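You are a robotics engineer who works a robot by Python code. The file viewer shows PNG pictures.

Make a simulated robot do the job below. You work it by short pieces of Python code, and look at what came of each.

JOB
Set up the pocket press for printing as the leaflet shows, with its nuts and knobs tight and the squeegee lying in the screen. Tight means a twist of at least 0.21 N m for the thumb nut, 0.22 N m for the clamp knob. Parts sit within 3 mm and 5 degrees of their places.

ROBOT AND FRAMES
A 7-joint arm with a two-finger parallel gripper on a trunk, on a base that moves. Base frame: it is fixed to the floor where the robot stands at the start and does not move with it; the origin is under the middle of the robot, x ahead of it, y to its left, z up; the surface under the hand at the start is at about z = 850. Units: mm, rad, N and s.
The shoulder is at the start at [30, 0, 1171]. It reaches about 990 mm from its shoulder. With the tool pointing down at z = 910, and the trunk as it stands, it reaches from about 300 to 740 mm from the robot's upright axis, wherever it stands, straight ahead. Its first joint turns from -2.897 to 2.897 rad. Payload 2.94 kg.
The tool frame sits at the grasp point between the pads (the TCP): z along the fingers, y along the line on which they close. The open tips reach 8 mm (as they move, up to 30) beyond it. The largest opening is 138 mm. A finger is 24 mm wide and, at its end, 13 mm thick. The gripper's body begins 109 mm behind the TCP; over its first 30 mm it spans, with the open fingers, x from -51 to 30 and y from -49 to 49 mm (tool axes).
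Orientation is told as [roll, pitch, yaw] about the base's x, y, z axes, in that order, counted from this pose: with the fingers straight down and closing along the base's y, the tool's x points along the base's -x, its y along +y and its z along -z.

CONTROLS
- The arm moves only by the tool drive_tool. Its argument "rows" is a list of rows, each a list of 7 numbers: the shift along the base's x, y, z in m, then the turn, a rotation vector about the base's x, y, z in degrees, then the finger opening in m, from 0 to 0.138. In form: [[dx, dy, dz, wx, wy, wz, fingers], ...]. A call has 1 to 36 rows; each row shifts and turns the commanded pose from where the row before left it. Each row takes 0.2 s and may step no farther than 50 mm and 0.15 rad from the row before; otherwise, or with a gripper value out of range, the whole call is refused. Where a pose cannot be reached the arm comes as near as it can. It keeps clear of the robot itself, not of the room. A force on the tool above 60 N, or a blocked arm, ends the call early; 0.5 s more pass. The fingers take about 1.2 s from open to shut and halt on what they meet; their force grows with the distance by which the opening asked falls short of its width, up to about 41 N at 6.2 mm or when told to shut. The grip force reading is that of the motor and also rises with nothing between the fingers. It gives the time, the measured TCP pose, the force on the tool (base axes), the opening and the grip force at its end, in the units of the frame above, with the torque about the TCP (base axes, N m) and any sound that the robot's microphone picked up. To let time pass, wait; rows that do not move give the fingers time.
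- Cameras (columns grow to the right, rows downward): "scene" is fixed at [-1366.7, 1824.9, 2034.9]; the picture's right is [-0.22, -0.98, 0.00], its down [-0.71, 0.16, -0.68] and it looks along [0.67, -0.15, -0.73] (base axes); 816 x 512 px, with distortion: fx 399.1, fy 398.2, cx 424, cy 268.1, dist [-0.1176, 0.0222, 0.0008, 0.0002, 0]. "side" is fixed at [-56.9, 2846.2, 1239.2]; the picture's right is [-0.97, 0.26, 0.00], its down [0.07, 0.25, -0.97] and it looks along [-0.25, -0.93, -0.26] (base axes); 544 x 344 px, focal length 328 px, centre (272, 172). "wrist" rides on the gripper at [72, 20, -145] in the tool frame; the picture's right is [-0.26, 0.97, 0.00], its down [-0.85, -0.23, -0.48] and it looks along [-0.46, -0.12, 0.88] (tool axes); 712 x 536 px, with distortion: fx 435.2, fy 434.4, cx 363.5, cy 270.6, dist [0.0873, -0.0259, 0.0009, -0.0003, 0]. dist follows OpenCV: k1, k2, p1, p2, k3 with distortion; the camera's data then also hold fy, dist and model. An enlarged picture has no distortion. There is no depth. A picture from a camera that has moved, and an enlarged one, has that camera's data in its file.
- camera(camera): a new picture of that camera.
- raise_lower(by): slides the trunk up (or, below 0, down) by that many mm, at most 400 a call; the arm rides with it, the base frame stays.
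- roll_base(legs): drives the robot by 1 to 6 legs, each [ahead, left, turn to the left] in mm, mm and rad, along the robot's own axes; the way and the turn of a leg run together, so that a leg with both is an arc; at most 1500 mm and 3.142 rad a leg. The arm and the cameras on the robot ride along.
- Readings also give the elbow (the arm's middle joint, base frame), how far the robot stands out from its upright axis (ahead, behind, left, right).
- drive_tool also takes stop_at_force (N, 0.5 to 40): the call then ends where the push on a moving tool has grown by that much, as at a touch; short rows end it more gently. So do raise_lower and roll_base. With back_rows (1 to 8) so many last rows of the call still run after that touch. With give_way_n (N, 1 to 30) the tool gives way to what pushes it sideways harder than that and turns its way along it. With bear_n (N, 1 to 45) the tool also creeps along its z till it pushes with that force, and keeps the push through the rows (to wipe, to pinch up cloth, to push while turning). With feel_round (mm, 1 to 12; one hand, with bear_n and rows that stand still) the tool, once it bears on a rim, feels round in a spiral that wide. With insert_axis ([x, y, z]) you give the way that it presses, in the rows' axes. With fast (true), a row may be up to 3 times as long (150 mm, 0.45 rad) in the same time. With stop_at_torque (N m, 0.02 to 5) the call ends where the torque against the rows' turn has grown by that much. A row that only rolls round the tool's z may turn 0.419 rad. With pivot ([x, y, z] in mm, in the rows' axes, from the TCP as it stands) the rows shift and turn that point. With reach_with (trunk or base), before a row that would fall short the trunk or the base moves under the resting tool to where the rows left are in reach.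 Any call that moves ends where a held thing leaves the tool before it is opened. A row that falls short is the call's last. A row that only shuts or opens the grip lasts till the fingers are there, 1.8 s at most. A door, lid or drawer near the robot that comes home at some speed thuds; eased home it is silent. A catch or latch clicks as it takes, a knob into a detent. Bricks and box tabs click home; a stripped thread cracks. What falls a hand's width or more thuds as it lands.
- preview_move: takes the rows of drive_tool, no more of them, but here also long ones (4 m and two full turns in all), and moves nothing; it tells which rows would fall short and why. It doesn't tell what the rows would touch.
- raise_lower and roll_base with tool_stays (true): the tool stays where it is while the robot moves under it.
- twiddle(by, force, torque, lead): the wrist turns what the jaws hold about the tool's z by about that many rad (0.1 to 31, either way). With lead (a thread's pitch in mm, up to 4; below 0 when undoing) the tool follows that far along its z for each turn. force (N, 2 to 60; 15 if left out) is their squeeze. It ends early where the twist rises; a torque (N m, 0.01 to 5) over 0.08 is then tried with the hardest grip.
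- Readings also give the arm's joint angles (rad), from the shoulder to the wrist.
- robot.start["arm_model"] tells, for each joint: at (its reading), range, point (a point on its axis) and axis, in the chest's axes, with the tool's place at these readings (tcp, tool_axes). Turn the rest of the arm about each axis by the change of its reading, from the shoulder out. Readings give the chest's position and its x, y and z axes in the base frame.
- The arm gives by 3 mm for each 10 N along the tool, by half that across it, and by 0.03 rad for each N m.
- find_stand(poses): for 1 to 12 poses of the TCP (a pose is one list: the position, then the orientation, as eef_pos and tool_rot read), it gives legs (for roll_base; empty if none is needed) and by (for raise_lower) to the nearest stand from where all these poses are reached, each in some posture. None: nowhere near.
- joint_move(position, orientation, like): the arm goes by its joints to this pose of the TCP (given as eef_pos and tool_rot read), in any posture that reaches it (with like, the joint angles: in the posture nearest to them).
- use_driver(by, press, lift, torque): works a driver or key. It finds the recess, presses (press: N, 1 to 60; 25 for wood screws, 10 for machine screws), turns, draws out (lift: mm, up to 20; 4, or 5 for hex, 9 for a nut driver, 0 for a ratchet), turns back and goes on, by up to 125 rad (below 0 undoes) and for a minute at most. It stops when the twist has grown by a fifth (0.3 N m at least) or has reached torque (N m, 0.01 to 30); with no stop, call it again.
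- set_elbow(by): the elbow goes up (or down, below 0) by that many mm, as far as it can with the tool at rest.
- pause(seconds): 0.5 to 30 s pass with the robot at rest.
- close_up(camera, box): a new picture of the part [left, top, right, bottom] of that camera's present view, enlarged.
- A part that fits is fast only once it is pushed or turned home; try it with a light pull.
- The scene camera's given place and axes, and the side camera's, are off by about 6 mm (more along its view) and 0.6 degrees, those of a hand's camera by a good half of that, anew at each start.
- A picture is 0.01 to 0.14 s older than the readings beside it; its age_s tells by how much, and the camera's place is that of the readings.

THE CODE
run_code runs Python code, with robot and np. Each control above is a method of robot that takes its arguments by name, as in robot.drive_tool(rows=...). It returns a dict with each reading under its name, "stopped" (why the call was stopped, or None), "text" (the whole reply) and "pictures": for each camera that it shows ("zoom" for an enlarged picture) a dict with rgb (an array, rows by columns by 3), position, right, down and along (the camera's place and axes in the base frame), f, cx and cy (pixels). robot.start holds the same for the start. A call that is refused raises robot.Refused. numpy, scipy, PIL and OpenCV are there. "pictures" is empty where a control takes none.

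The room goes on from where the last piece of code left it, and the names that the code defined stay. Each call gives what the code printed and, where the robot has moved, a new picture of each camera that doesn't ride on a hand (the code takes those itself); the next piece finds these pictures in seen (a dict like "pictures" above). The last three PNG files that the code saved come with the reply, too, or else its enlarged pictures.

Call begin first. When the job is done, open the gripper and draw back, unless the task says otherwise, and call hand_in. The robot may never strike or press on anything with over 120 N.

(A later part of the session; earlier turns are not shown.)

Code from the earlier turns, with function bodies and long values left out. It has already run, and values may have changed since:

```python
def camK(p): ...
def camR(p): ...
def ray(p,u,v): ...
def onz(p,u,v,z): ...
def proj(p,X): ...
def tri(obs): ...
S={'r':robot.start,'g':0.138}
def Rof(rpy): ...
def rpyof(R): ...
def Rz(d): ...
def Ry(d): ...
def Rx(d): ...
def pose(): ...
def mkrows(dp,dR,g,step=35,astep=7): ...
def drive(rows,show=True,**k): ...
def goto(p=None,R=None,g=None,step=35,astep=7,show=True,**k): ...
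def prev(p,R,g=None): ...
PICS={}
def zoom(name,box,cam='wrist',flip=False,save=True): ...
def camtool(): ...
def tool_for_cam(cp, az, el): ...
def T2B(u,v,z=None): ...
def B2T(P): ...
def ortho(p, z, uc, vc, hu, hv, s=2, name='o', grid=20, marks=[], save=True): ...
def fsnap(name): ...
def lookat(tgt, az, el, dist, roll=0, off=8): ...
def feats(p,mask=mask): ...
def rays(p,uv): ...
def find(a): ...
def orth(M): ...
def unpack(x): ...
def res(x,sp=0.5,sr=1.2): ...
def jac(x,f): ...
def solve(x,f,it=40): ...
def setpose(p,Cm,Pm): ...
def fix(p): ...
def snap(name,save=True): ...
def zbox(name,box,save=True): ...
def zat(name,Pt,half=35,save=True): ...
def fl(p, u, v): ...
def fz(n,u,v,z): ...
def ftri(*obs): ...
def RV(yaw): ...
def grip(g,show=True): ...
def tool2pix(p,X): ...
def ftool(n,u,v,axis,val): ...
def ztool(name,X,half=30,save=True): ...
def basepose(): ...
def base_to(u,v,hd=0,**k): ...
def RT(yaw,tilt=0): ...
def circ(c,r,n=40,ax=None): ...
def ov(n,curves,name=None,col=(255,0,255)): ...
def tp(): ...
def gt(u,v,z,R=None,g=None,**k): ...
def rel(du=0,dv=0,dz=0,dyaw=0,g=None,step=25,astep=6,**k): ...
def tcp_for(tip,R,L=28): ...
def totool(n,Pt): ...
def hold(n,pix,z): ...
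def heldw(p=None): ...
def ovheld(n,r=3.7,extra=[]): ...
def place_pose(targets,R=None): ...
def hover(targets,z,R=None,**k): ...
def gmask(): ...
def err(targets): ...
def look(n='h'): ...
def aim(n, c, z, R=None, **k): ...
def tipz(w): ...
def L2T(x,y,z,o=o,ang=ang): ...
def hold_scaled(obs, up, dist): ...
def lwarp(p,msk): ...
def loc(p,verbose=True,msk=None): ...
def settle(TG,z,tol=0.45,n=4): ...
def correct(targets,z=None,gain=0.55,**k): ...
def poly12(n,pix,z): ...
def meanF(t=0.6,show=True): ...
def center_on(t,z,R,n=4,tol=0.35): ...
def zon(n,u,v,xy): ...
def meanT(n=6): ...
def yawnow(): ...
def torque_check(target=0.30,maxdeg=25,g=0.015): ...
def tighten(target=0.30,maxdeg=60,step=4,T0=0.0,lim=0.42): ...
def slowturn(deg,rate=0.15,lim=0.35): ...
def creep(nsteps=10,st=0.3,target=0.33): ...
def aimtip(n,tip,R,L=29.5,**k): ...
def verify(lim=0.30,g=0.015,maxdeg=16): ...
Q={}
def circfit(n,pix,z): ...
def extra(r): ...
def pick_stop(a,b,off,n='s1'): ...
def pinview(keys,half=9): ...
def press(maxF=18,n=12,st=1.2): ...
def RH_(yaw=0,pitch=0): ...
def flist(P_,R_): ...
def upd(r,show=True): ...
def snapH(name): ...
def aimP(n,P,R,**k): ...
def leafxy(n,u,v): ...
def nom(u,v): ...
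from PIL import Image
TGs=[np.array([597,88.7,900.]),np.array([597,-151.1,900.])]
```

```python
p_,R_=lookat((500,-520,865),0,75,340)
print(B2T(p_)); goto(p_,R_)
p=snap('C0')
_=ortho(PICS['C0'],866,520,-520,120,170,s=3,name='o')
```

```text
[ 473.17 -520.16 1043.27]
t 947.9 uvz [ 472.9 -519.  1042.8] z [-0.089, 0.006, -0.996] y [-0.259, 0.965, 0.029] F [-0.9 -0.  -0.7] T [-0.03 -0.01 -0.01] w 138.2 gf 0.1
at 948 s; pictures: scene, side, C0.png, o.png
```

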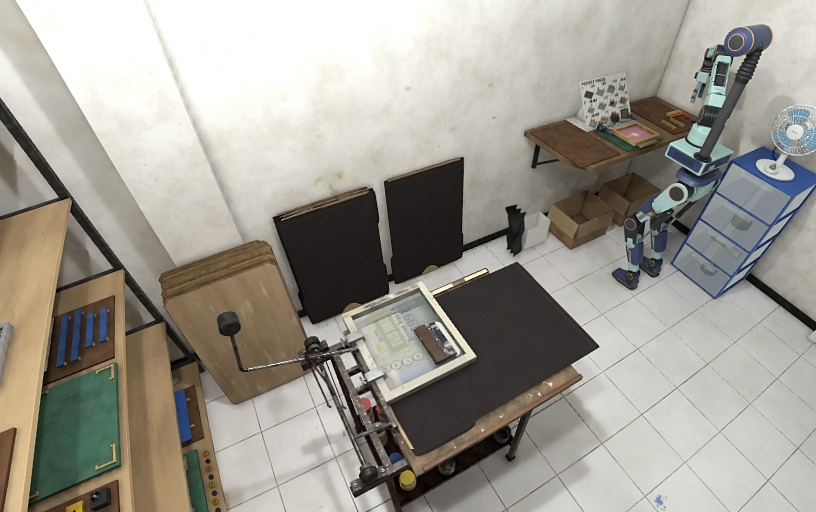

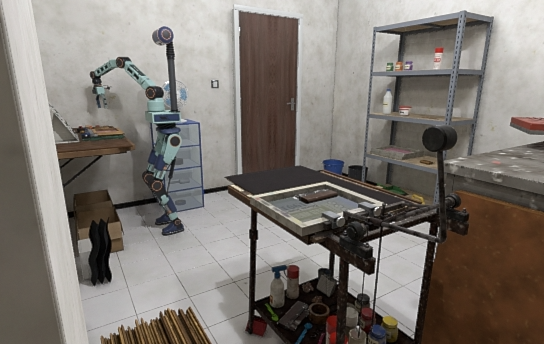

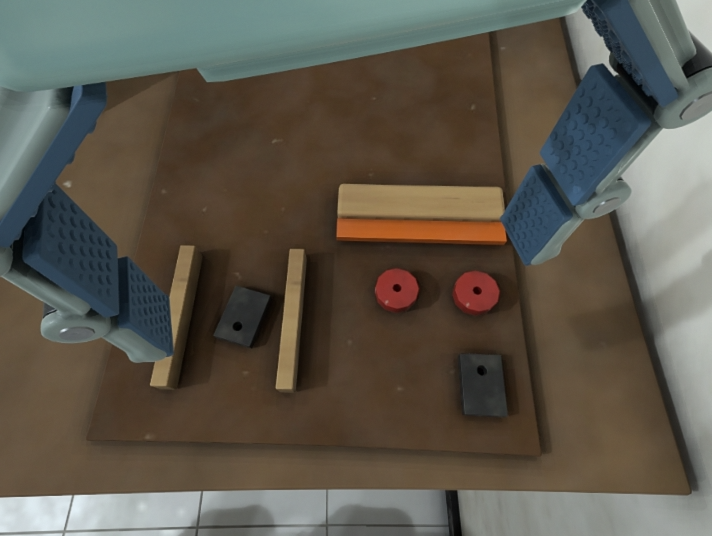

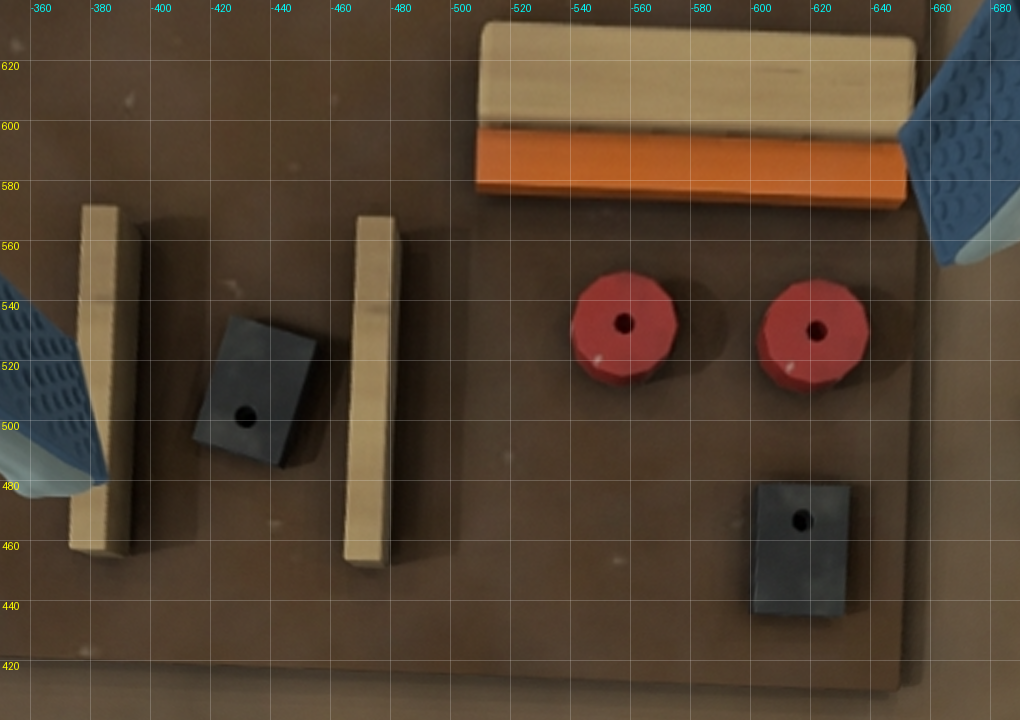

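```python
zat('C0a',(460,-617,866),35); zat('C0b',(508,-434,866),45,save=False); zat('C0k',(530,-590,875),45,save=False)
print(S['r']['joint angles'] if 'joint angles' in S['r'] else [k for k in S['r']])
print([j['range'] for j in robot.start['arm_model']['joints']] if 'joints' in robot.start['arm_model'] else robot.start['arm_model'].keys())
gt(458,-616,940,RT(-1.5,0),g=0.05)
p=snap('C1'); zat('C1a',(460,-617,866),30)
```

```text
[0.862, 0.763, -0.099, 1.182, 0.003, 1.255, -1.204]
dict_keys(['at', 'range', 'point', 'axis', 'slides', 'tcp', 'tool_axes'])
t 949.3 uvz [ 458.  -618.   941.2] z [-0.002, -0.007, -1.0] y [0.026, 1.0, -0.007] F [1.1 0.4 1.1] T [-0.02 -0.   -0.02] w 49.7 gf 0.1
at 949 s; pictures: scene, side, C0a.png, C1.png, C1a.png
```

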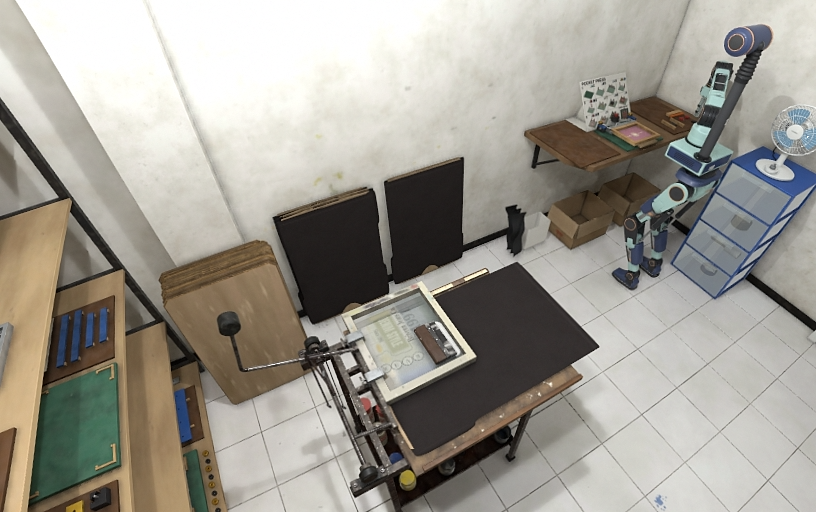

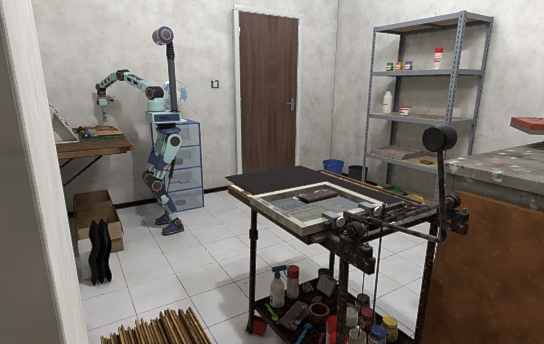

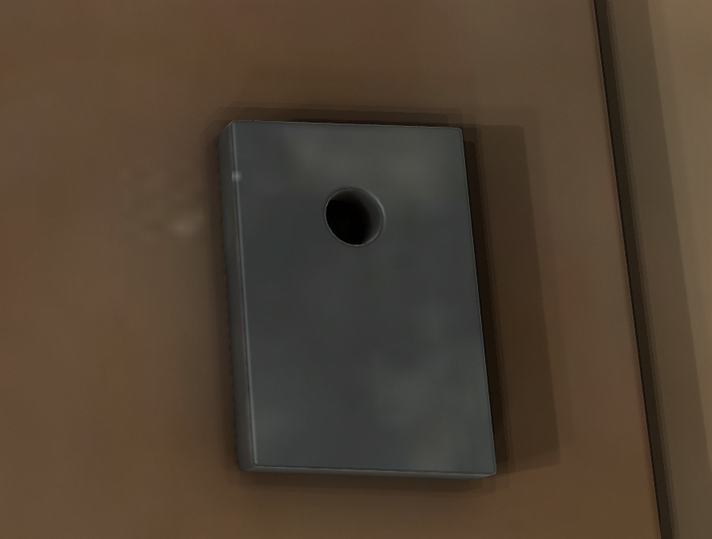

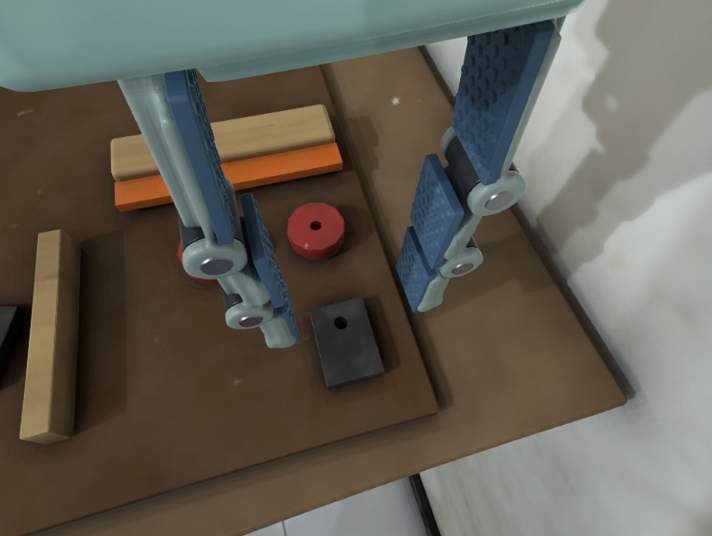

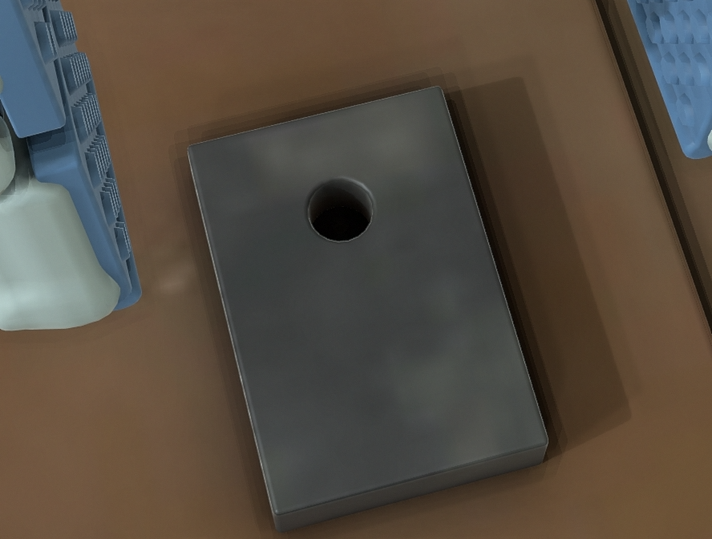

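```python
print(robot.start['arm_model']['range'])
print(ftri(('C0a',355,216),('C1a',340.5,209)))
print(ftri(('C0a',462,127),('C1a',441,85)))
print(ftri(('C0a',496,473),('C1a',548,441)))
print(ftri(('C0a',254,465),('C1a',274,514)))
for z in (866,867,868):
    c=[fz('C1a',*q,z) for q in [(188,146),(441,85),(548,441),(274,514)]]
    print(z,np.round(c,1).tolist(),[round(np.linalg.norm(c[i]-c[(i+1)%4]),2) for i in range(4)],fz('C1a',340.5,209,z), zon('C1a',279,532,c[3]))
```

```text
[[-2.86234, 2.86234], [-1.46608, 2.05949], [-2.56563, 2.56563], [0.03491, 2.56563], [-2.86234, 2.86234], [-2.00713, 2.00713], [-3.00197, 3.00197]]
(array([ 466.71, -617.2 ,  867.5 ]), array([1.6, 1.8]))
(array([ 478.23, -632.79,  867.03]), array([1.3, 1.5]))
(array([ 435.2 , -630.98,  867.  ]), array([2.1, 2.5]))
(array([ 436.25, -600.94,  867.05]), array([1.8, 2.2]))
866 [[479.9, -602.9, 866.0], [478.8, -633.1, 866.0], [435.6, -631.3, 866.0], [436.7, -601.1, 866.0]] [np.float64(30.22), np.float64(43.18), np.float64(30.25), np.float64(43.21)] [ 467.43 -617.5   866.  ] [ 436.66 -601.33  857.43]
867 [[479.4, -602.9, 867.0], [478.4, -632.9, 867.0], [435.4, -631.2, 867.0], [436.5, -601.1, 867.0]] [np.float64(30.09), np.float64(42.99), np.float64(30.11), np.float64(43.02)] [ 467.06 -617.4   867.  ] [ 436.43 -601.3   858.47]
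868 [[479.0, -602.8, 868.0], [477.9, -632.8, 868.0], [435.2, -631.0, 868.0], [436.2, -601.0, 868.0]] [np.float64(29.96), np.float64(42.8), np.float64(29.98), np.float64(42.83)] [ 466.69 -617.3   868.  ] [ 436.19 -601.27  859.51]
at 949 s; pictures: none, as the robot has not moved
```

```python
hA=np.array([466.9,-617.35,867.5]); c=hA+[-4,0.16,0]
aim('C1',c,910,RT(-2.35),g=0.044)
p=snap('C2',save=False); zat('C2a',hA,30)
print(B2T(PICS['C2']['tool'][0]))
```

```text
t 950.4 uvz [ 462.8 -613.8  908.4] z [0.002, 0.001, -1.0] y [0.038, 0.999, 0.001] F [ 0.4 -0.  -1.1] T [ 0.01 -0.04  0.  ] w 43.4 gf 0.0 
[ 462.28 -614.24  908.64]
at 950 s; pictures: scene, side, C2a.png
```

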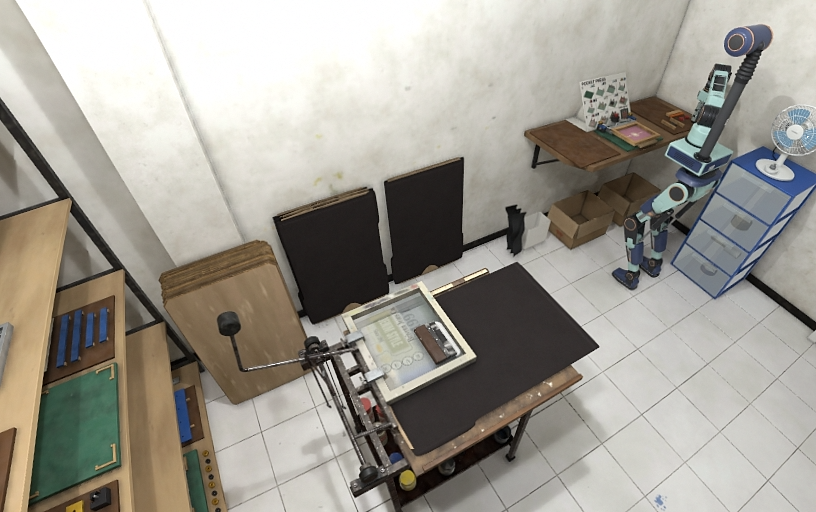

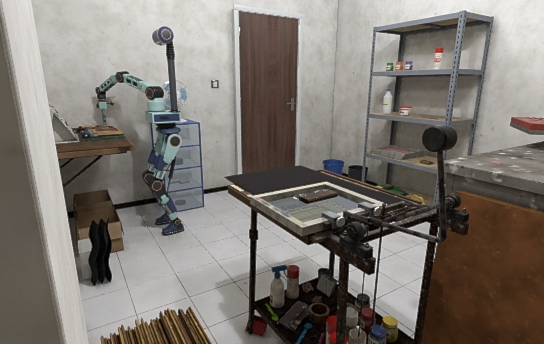

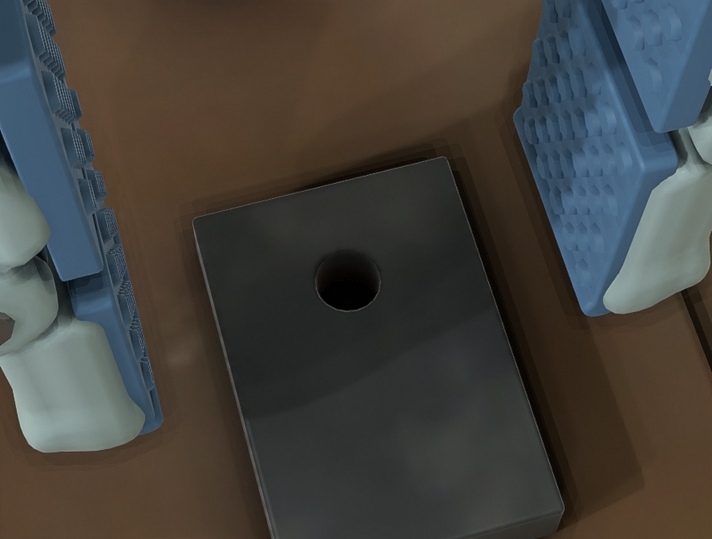

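```python
hA=fz('C2a',347.5,279.5,867.5); print(hA)
c=hA+[-4,0.16,0]
P_,R_=PICS['C2']['tool']; cur=B2T(P_+R_@np.array([0,-0.5,0])); d=c-cur; print(d)
rel(du=d[0]*0.7,dv=d[1]*0.75,dz=-10,step=4)
p=snap('C3',save=False)
P_,R_=PICS['C3']['tool']; cur=B2T(P_+R_@np.array([0,-0.5,0])); print(cur)
rel(dz=890.6-cur[2],step=2,stop_at_force=4)
p=snap('C3',save=False); zat('C3a',hA,30)
P_,R_=PICS['C3']['tool']; cur=B2T(P_+R_@np.array([0,-0.5,0])); print(cur)
```

```text
[ 466.02 -616.18  867.5 ]
[ -0.24  -1.29 -41.14]
t 951.4 uvz [ 462.5 -617.5  897.5] z [0.002, 0.003, -1.0] y [0.038, 0.999, 0.003] F [-0.2  0.4  0. ] T [-0.03  0.02 -0.03] w 43.4 gf 0.1 
[ 461.49 -616.57  897.85]
t 952.6 uvz [ 461.8 -616.1  891.2] z [0.002, 0.003, -1.0] y [0.038, 0.999, 0.003] F [0.3 0.  0. ] T [-0.02  0.03 -0.01] w 43.4 gf 0.0 
[ 461.51 -617.26  891.46]
at 953 s; pictures: scene, side, C3a.png
```

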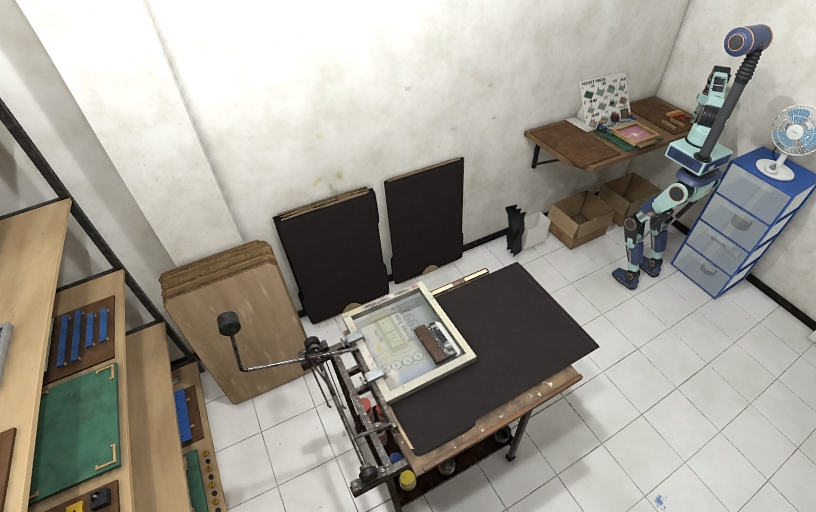

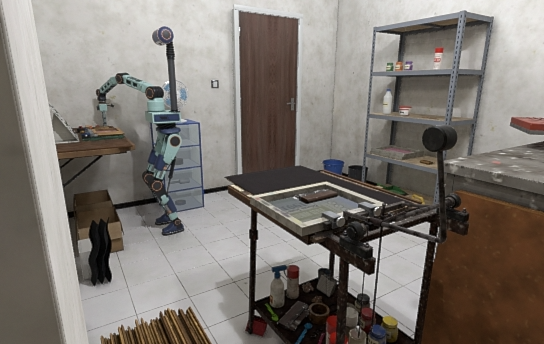

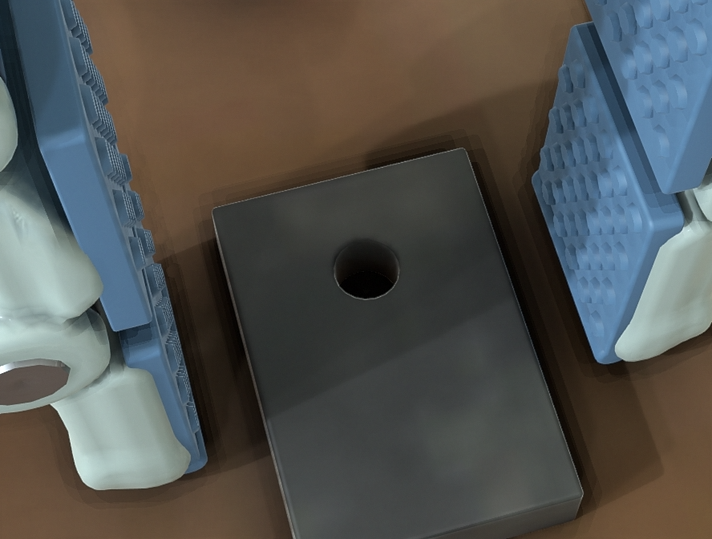

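```python
rel(dz=-0.9,step=1)
grip(0.034,False); grip(0.022)
meanF()
p=snap('C4',save=False); ztool('C4a',(2,0,23),32)
```

```text
t 952.9 uvz [ 461.9 -616.1  891.3] z [0.002, 0.003, -1.0] y [0.038, 0.999, 0.003] F [-0.  -0.5 -0.1] T [-0.02 -0.04 -0.01] w 43.4 gf 0.5 
t 954.3 uvz [ 461.9 -616.1  891.3] z [0.004, 0.001, -1.0] y [0.038, 0.999, 0.001] F [-0.4 -0.3 -0.4] T [-0.04 -0.02 -0.02] w 30.1 gf 40.3 
meanF [-0.01  0.02 -0.03] T [-0.02 -0.01  0.  ] z 891.3
at 955 s; pictures: scene, side, C4a.png
```

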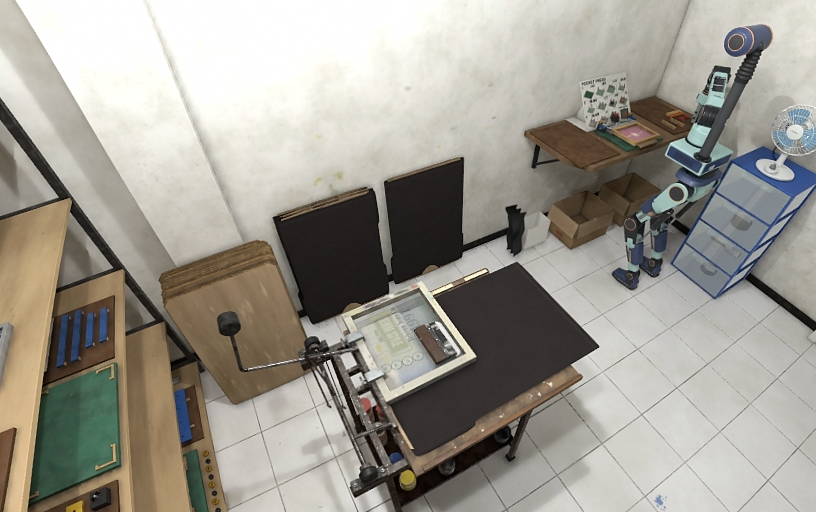

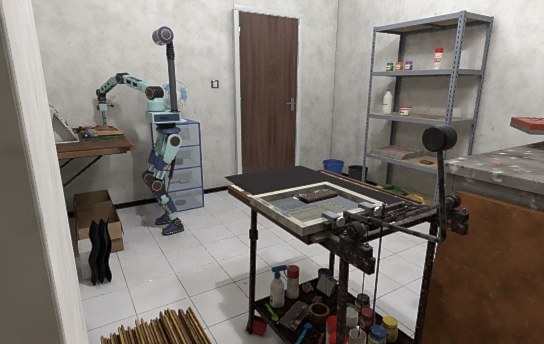

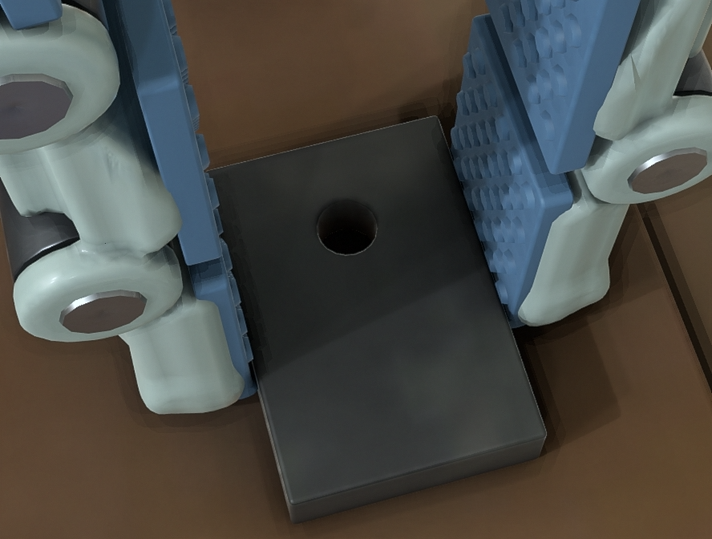

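```python
for z in (867,867.5,868):
    c=[fz('C4a',*q,z) for q in [(437,115),(547,433),(287,503)]]
    print(z,np.linalg.norm(c[0]-c[1]),np.linalg.norm(c[1]-c[2]))
z=867.5
c=[fz('C4a',*q,z) for q in [(437,115),(547,433),(287,503)]]
h=fz('C4a',347,226,z); ax=(c[0]-c[1])/np.linalg.norm(c[0]-c[1]); lf=np.array([-ax[1],ax[0],0])
print('hole',h,'from rear',(c[0]-h)@ax,'from right',(h-c[0])@lf,'from left',(c[2]-h)@lf,'yaw',np.degrees(np.arctan2(ax[1],ax[0])))
P_,R_=PICS['C4a']['tool']
S['held']=dict(pts=np.array([totool('C4a',h)]),up=R_[2].copy()); print(S['held'], R_.T@T2B(*ax))
rel(dz=12,step=4); meanF()
p=snap('C5',save=False); ztool('C5a',(2,0,23),32); ovheld('C5a')
rel(dz=90)
```

```text
867 43.03660585386162 30.472750519263585
867.5 42.91282777066263 30.385107486681402
868 42.78904968746346 30.297464454099106
hole [ 465.92 -617.64  867.5 ] from rear 11.885808123985731 from right 15.001534084562866 from left 15.383545875346703 yaw -2.1466042802439413
{'pts': array([[-4.22, -0.67, 24.04]]), 'up': array([-0.,  0., -1.])} [-1.  0.  0.]
t 955.8 uvz [ 463.  -615.5  902. ] z [0.004, 0.003, -1.0] y [0.038, 0.999, 0.003] F [-0.9 -0.3 -1. ] T [-0.03 -0.02  0.  ] w 30.1 gf 40.0 
meanF [-0.14 -0.13 -0.78] T [-0.    0.03  0.01] z 901.6
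t 957.7 uvz [ 461.9 -615.2  993.6] z [-0.002, 0.003, -1.0] y [0.038, 0.999, 0.003] F [-0.4 -0.4 -0.5] T [-0.01  0.    0.01] w 30.1 gf 40.5
at 958 s; pictures: scene, side, C5a.png
```

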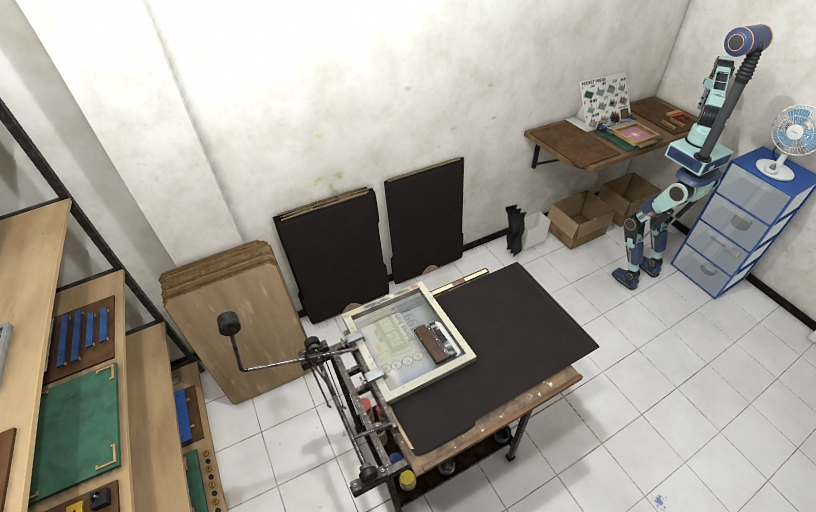

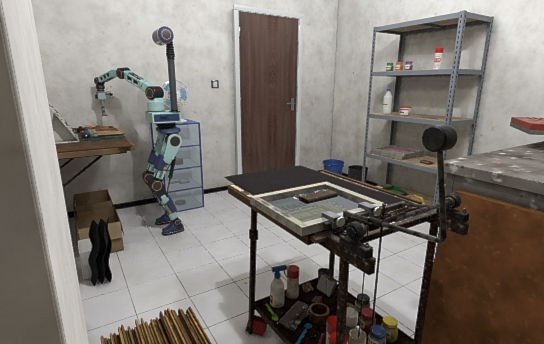

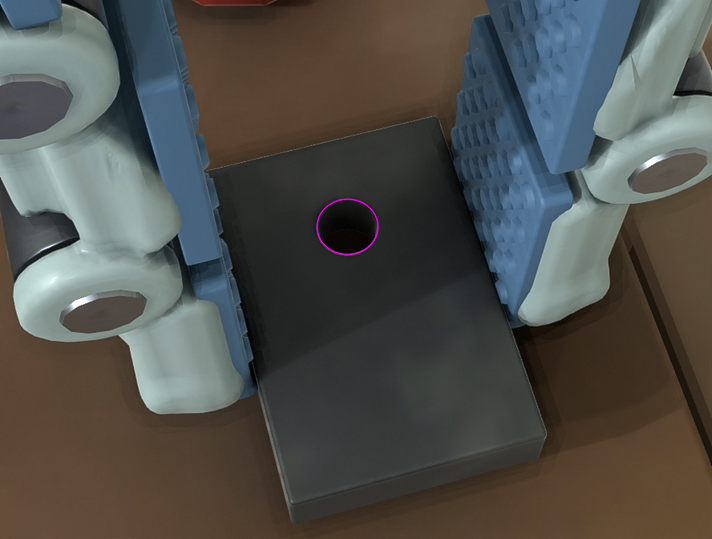

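```python
TG=[Q['csR']]
gt(560,-300,1000,RT(0))
hover(TG,965,RT(0))
look(); err(TG)
correct(TG,940,show=False)
settle(TG,935,tol=0.35,n=5)
ztool('hz',(0,0,28),28); ovheld('hz',extra=[Q['csR']])
```

```text
t 960.2 uvz [ 559.6 -300.6  999.8] z [0.001, 0.001, -1.0] y [0.001, 1.0, 0.001] F [-0.5 -0.5 -0.9] T [ 0.02  0.01 -0.01] w 30.1 gf 40.0 
t 962.1 uvz [610.  -91.4 988.4] z [0.003, 0.0, -1.0] y [-0.003, 1.0, 0.0] F [-0.   0.2 -0.3] T [-0.02 -0.    0.  ] w 30.1 gf 40.5 
loc n 66 d [ 0.27 -0.05 -0.34] [-0.22 -0.06  0.04] res 0.03
held at [[614.61, -91.5, 964.1]] err [-0.98  0.35] dyaw 0.00 tilt [ 0.09 -0.  ]
loc n 49 d [ 0.25  0.24 -0.46] [ 1.02  0.31 -0.73] res 0.05
held at [[615.12, -91.57, 940.13]] err [-1.49  0.42] dyaw 0.00 tilt [ 0.05 -0.07]
loc n 50 d [ 0.58  0.07 -0.3 ] [ 0.12 -0.1   0.03] res 0.05
held at [[614.07, -91.14, 934.75]] err [-0.45 -0.  ] dyaw 0.00 tilt [ 0.04 -0.13]
loc n 52 d [ 0.59  0.13 -0.32] [ 0.05 -0.11  0.12] res 0.05
held at [[614.03, -91.02, 935.14]] err [-0.4  -0.13] dyaw 0.00 tilt [ 0.03 -0.12]
loc n 51 d [ 0.59  0.13 -0.31] [ 0.07 -0.12  0.13] res 0.05
held at [[614.02, -91.07, 935.21]] err [-0.39 -0.08] dyaw 0.00 tilt [ 0.03 -0.12]
loc n 51 d [ 0.89 -0.33 -0.75] [ 0.06 -0.09 -0.26] res 0.05
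held at [[613.2, -90.66, 935.03]] err [ 0.43 -0.49] dyaw 0.00 tilt [ 0.06 -0.12]
at 965 s; pictures: scene, side, hz.png
```

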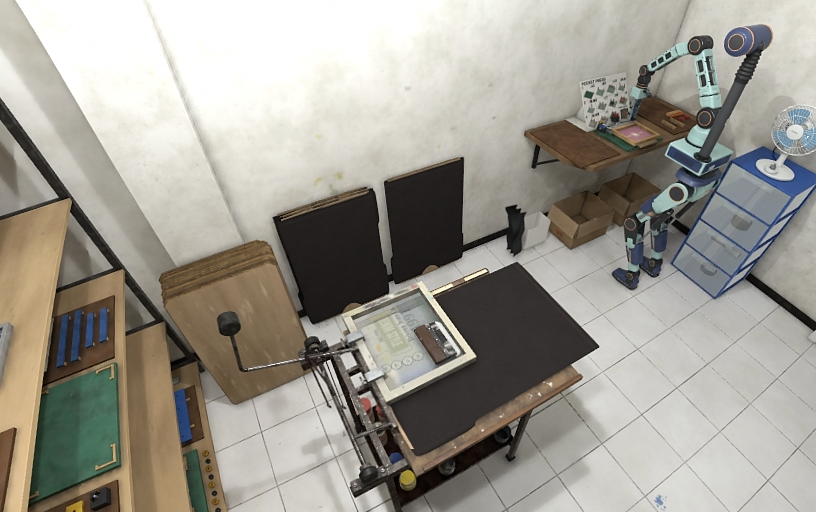

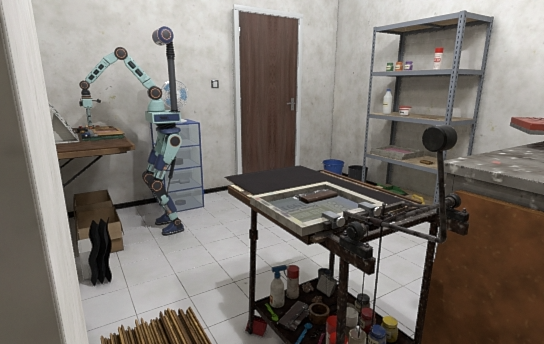

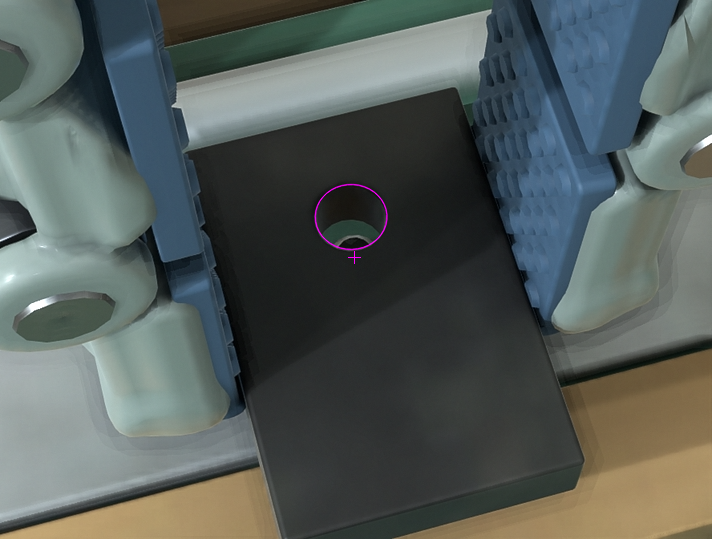

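```python
r=rel(du=0.15,dv=-0.2,dz=-12,step=1.2,stop_at_force=4)
meanF()
look(); err(TG)
ztool('hz',(0,0,28),28)
```

```text
t 967.3 uvz [608.2 -92.7 946.8] z [0.003, 0.002, -1.0] y [-0.003, 1.0, 0.002] F [ 0.3  0.2 -0.6] T [-0.   -0.01 -0.04] w 30.1 gf 40.6 
meanF [ 0.21 -0.15 -0.54] T [0.01 0.04 0.  ] z 946.8
loc n 45 d [ 0.74  1.53 -0.73] [ 0.81  0.18 -0.04] res 0.05
held at [[613.74, -91.36, 923.22]] err [-0.11  0.21] dyaw 0.00 tilt [ 0.04 -0.09]
at 968 s; pictures: scene, side, hz.png
```

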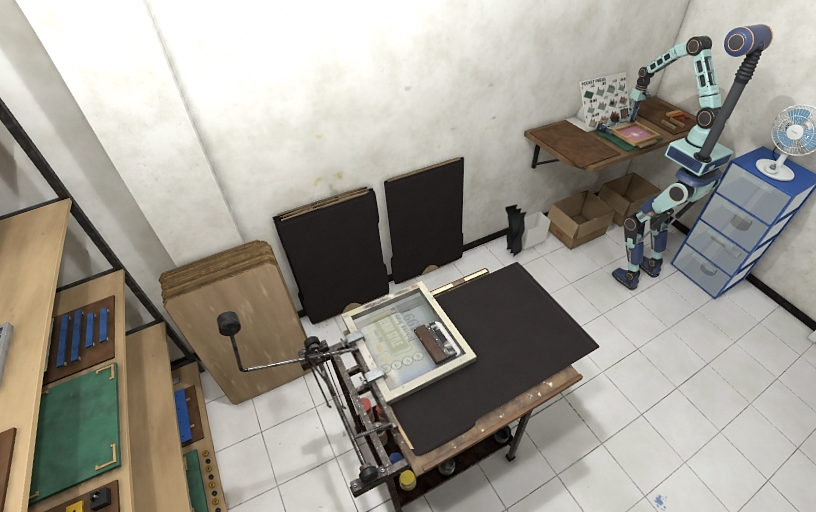

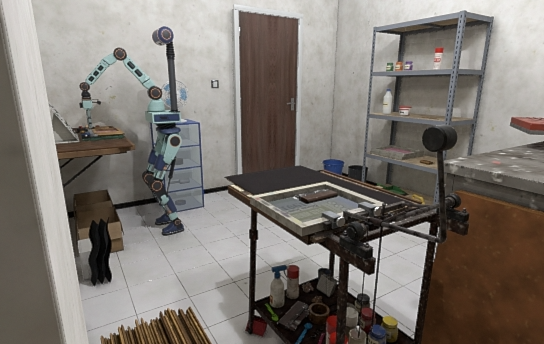

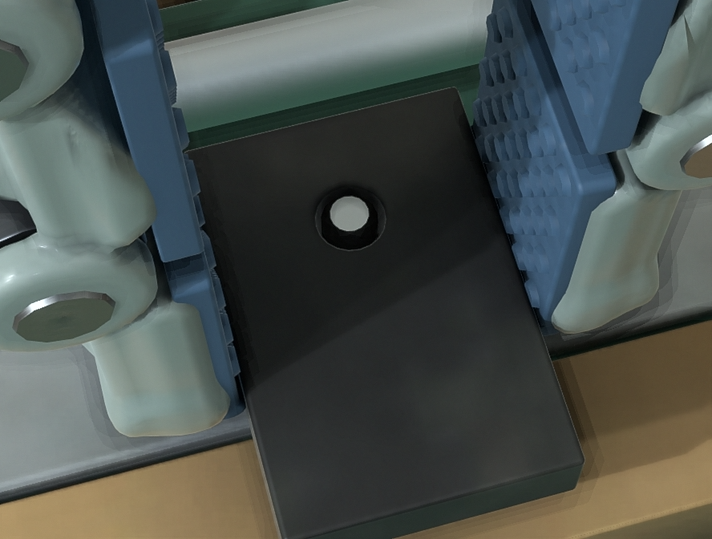

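```python
r=rel(dz=-17,step=1.0,stop_at_force=3)
meanF()
look(); err(TG)
ztool('hz',(0,0,28),28)
```

```text
t 972.0 uvz [608.4 -90.2 932.8] z [0.003, 0.0, -1.0] y [-0.003, 1.0, 0.0] F [ 0.4 -0.3  1.7] T [-0.05  0.02  0.03] w 30.1 gf 40.4 STOP
   > stopped in row 17: the force on the tool changed by as much as was asked
meanF [ 0.37 -0.27  1.23] T [ 0.02  0.   -0.01] z 932.8
loc n 36 d [ 0.65 -0.23 -0.33] [ 0.3  -0.   -0.15] res 0.07
held at [[613.52, -90.99, 908.43]] err [ 0.11 -0.15] dyaw 0.00 tilt [ 0.05 -0.02]
at 973 s; pictures: scene, side, hz.png
```

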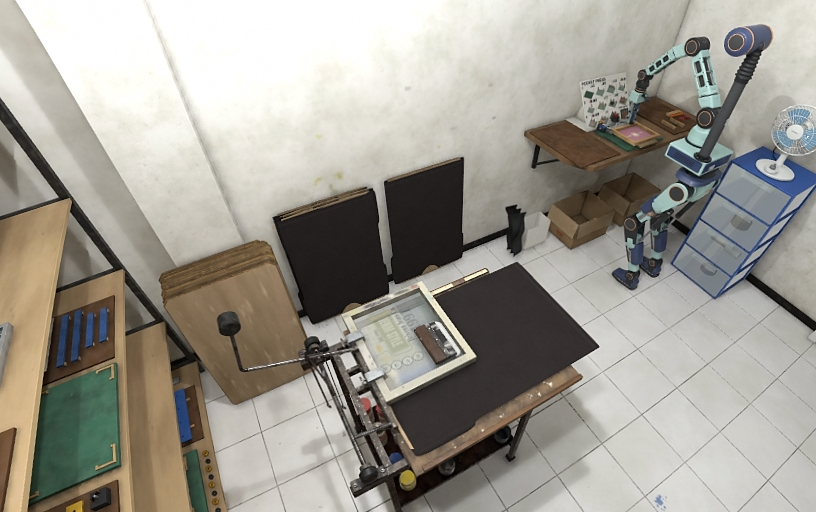

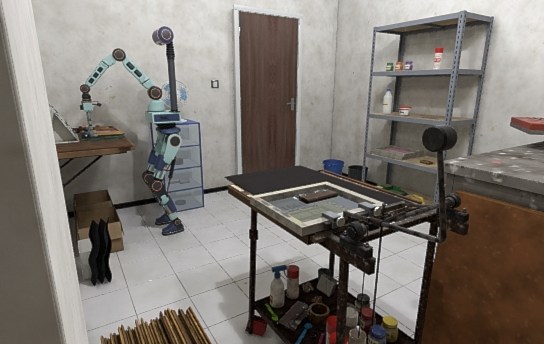

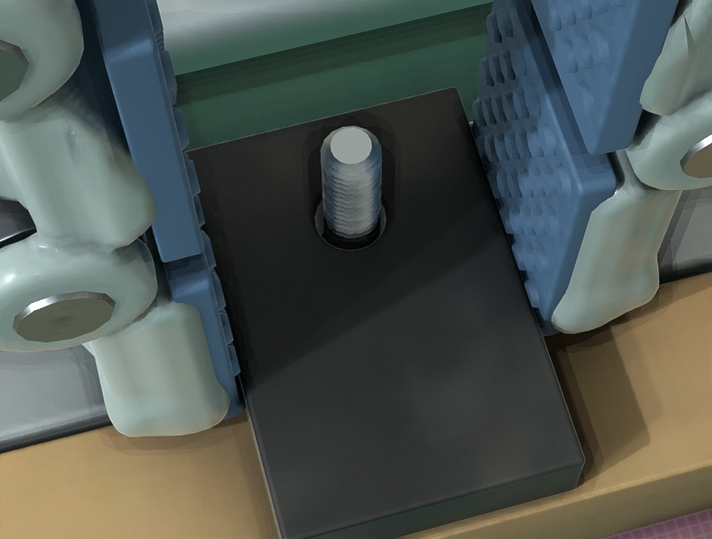

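```python
drive([[0,0,0,0,0,0,0.028],[0,0,0,0,0,0,0.034],[0,0,0,0,0,0,0.044],[0,0,0,0,0,0,0.044]])
rel(dz=30,step=8)
look('C6'); zat('C6a',(605,-91,908),35)
_=ortho(PICS['C6a'],908.3,603,-91,35,45,s=9,name='o',grid=10)
rel(dz=50)
gt(505,-433,1000,RT(-17,0),g=0.06)
gt(505,-433,950,RT(-17,0),g=0.06)
p=snap('C7'); zat('C7a',(510,-434,867),35)
print(S['r']['joint angles'])
```

```text
t 973.7 uvz [609.  -90.  932.9] z [0.003, 0.0, -1.0] y [-0.003, 1.0, 0.0] F [-0.3 -1.2 -0.1] T [-0.    0.02  0.01] w 44.3 gf 0.3 
t 974.9 uvz [608.9 -91.5 962.5] z [0.003, 0.0, -1.0] y [-0.003, 1.0, 0.0] F [ 0.6 -0.2  0.5] T [ 0.03  0.   -0.01] w 44.3 gf 0.5 
loc n 60 d [ 0.11  0.09 -0.61] [-0.41  0.02  0.52] res 0.04
t 975.7 uvz [ 609.8  -90.7 1011.9] z [0.004, 0.0, -1.0] y [-0.003, 1.0, 0.0] F [ 0.4 -0.3  0.6] T [0.01 0.07 0.02] w 44.3 gf 0.0 
t 978.4 uvz [ 503.1 -433.4  998.8] z [-0.001, 0.006, -1.0] y [0.289, 0.957, 0.005] F [-0.5  0.6  0.5] T [-0.02  0.02 -0.03] w 60.6 gf 0.2 
t 979.2 uvz [ 505.3 -431.7  951.6] z [-0.001, -0.005, -1.0] y [0.295, 0.955, -0.005] F [ 0.5 -0.7  0.3] T [-0.07  0.01 -0.01] w 60.6 gf 0.1 
[0.688, 0.71, -0.166, 1.569, 0.138, 0.867, -0.606]
at 979 s; pictures: scene, side, o.png, C7.png, C7a.png
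```

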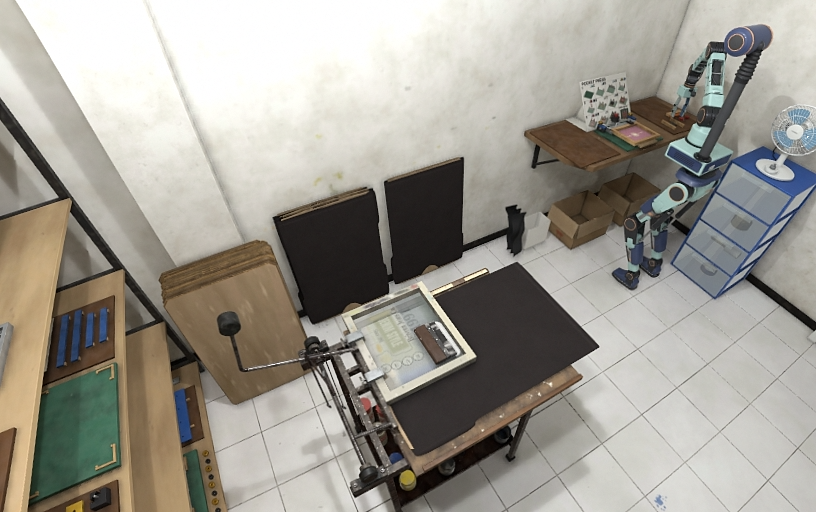

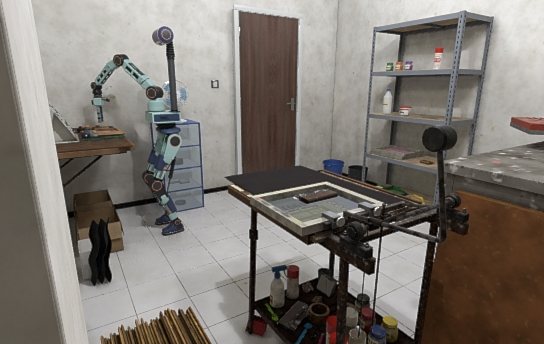

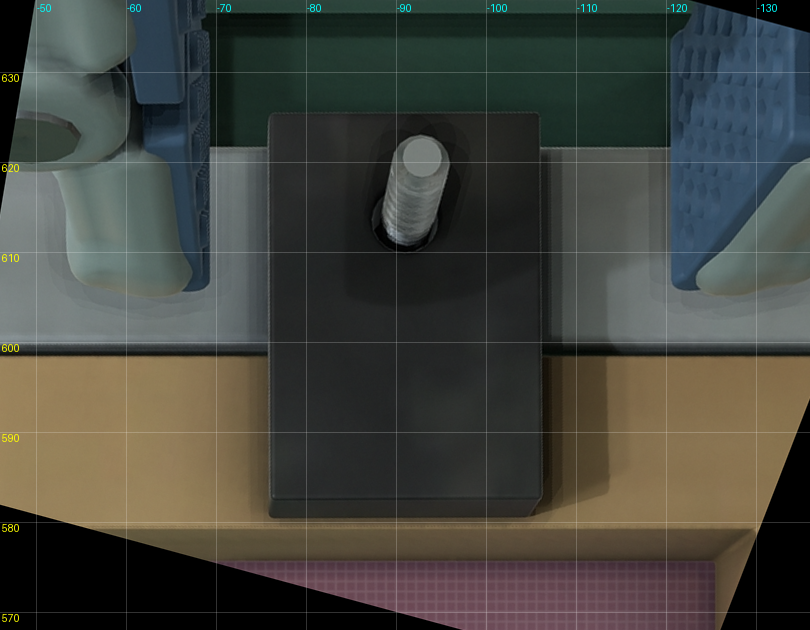

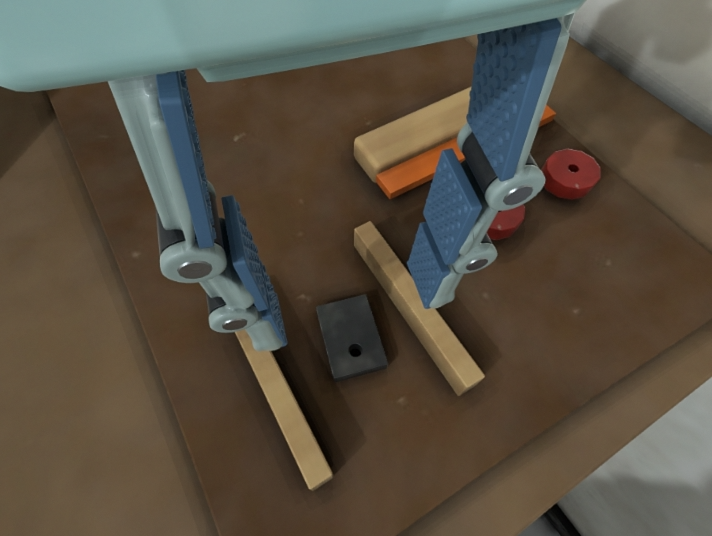

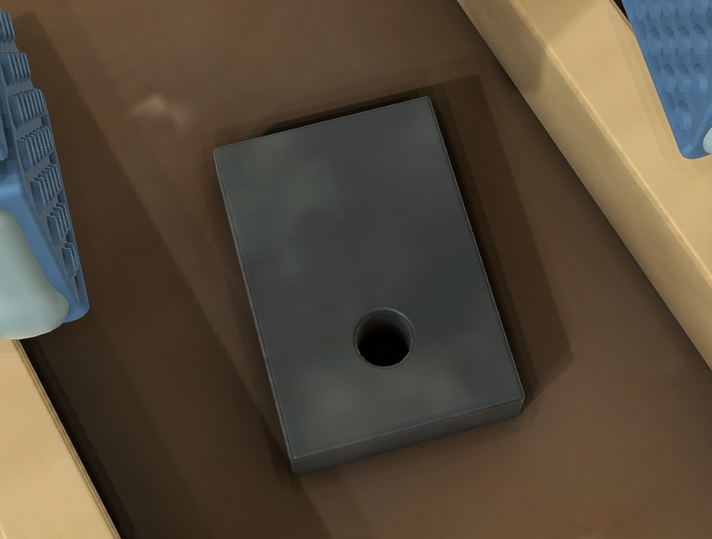

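```python
z=867.5
c=[fz('C7a',*q,z) for q in [(213,149),(429,96),(525,397),(290,458)]]
print(np.round(c,1),[round(np.linalg.norm(c[i]-c[(i+1)%4]),2) for i in range(4)])
hB=fz('C7a',384.5,337.5,z); cB=np.mean(c,0); ax=(c[0]+c[1]-c[2]-c[3]); yB=np.degrees(np.arctan2(ax[1],ax[0])); print(hB,cB,yB)
print('rails',fz('C7',372,222,880),fz('C7',458,395,880),fz('C7',332,476,880),zon('C7',488,385,fz('C7',484,375,880)))
rel(dz=25,show=False)
gt(cB[0],cB[1],975,RT(yB+90),g=0.06,astep=12)
print(S['r']['joint angles'])
gt(cB[0],cB[1],930,RT(yB+90),g=0.06,step=15)
p=snap('C8'); zat('C8a',cB,35)
```

```text
[[ 534.4 -427.   867.5]
 [ 525.4 -455.8  867.5]
 [ 484.3 -442.9  867.5]
 [ 493.6 -414.   867.5]] [np.float64(30.17), np.float64(43.05), np.float64(30.39), np.float64(42.8)]
[ 500.25 -432.23  867.5 ] [ 509.45 -434.92  867.5 ] -17.4643169067481
rails [ 558.85 -482.35  880.  ] [ 450.67 -460.32  880.  ] [ 453.61 -389.3   880.  ] [ 446.77 -478.03  874.98]
t 981.8 uvz [ 511.3 -436.8  974.6] z [-0.003, -0.004, -1.0] y [-0.955, 0.296, 0.002] F [-0.   0.2 -0.5] T [ 0.01 -0.    0.  ] w 60.6 gf 0.0 
[0.935, 0.695, 0.194, 1.524, -0.161, 0.937, -1.962]
t 982.9 uvz [ 508.9 -433.1  930.1] z [0.002, 0.003, -1.0] y [-0.953, 0.302, -0.001] F [ 0.3 -0.3  0.9] T [-0.03  0.01 -0.01] w 60.6 gf 0.6
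at 983 s; pictures: scene, side, C8.png, C8a.png
```

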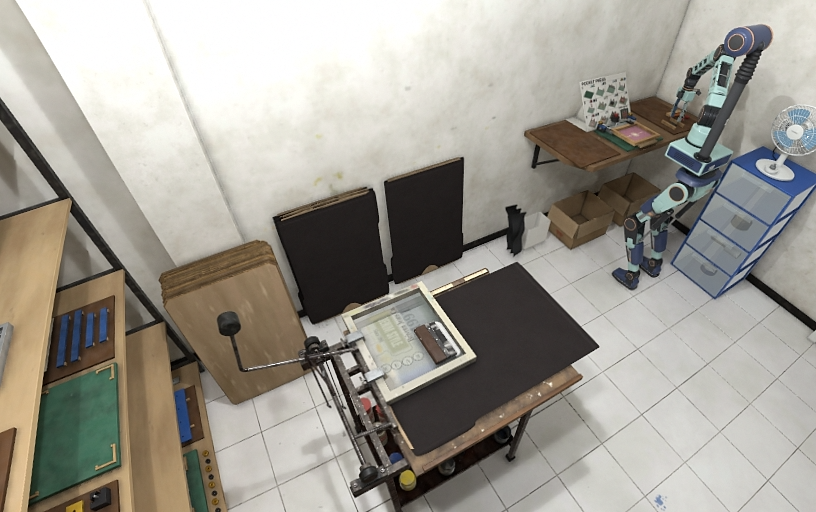

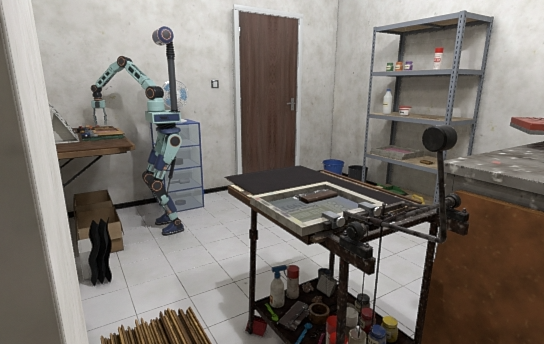

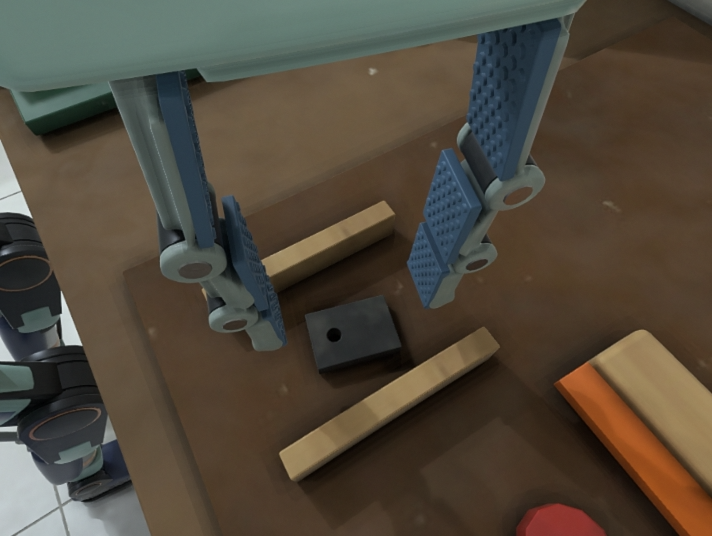

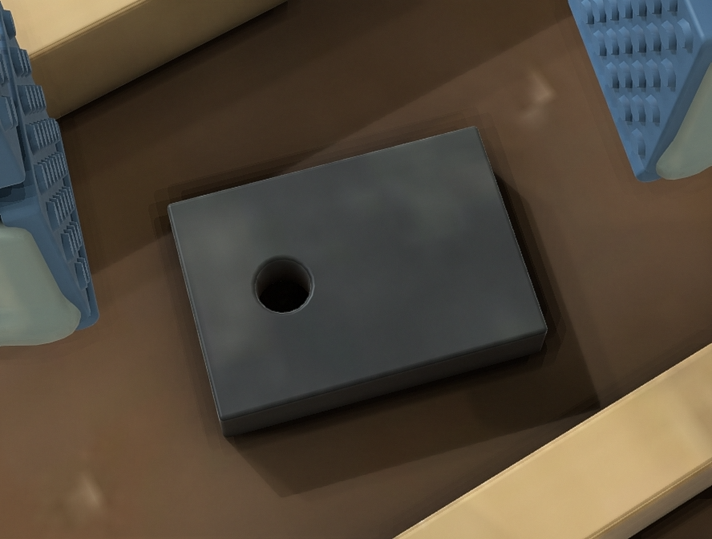

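```python
c=[fz('C8a',*q,z) for q in [(167,204),(475,126),(548,327),(219,419)]]
print(np.round(c,1),[round(np.linalg.norm(c[i]-c[(i+1)%4]),2) for i in range(4)])
cB=np.mean(c,0); ax=(c[1]+c[2]-c[0]-c[3]); yB=np.degrees(np.arctan2(ax[1],ax[0])); print(cB,yB)
aim('C8',cB,902,RT(yB+90),g=0.055,step=5,stop_at_force=5)
p=snap('C9',save=False); zat('C9a',cB,35)
P_,R_=PICS['C9']['tool']; cur=B2T(P_+R_@np.array([0,-0.5,0])); print(cur)
```

```text
[[ 493.5 -413.6  867.5]
 [ 534.4 -426.5  867.5]
 [ 526.  -454.7  867.5]
 [ 484.5 -442.   867.5]] [np.float64(42.83), np.float64(29.43), np.float64(43.34), np.float64(29.81)]
[ 509.61 -434.2   867.5 ] -17.25000618423242
t 984.4 uvz [ 510.1 -434.5  902.1] z [0.001, 0.005, -1.0] y [-0.953, 0.302, 0.001] F [-0.1  0.   0.4] T [ 0.02 -0.02 -0.01] w 55.3 gf 0.1 
[ 509.95 -435.43  902.73]
at 984 s; pictures: scene, side, C9a.png
```

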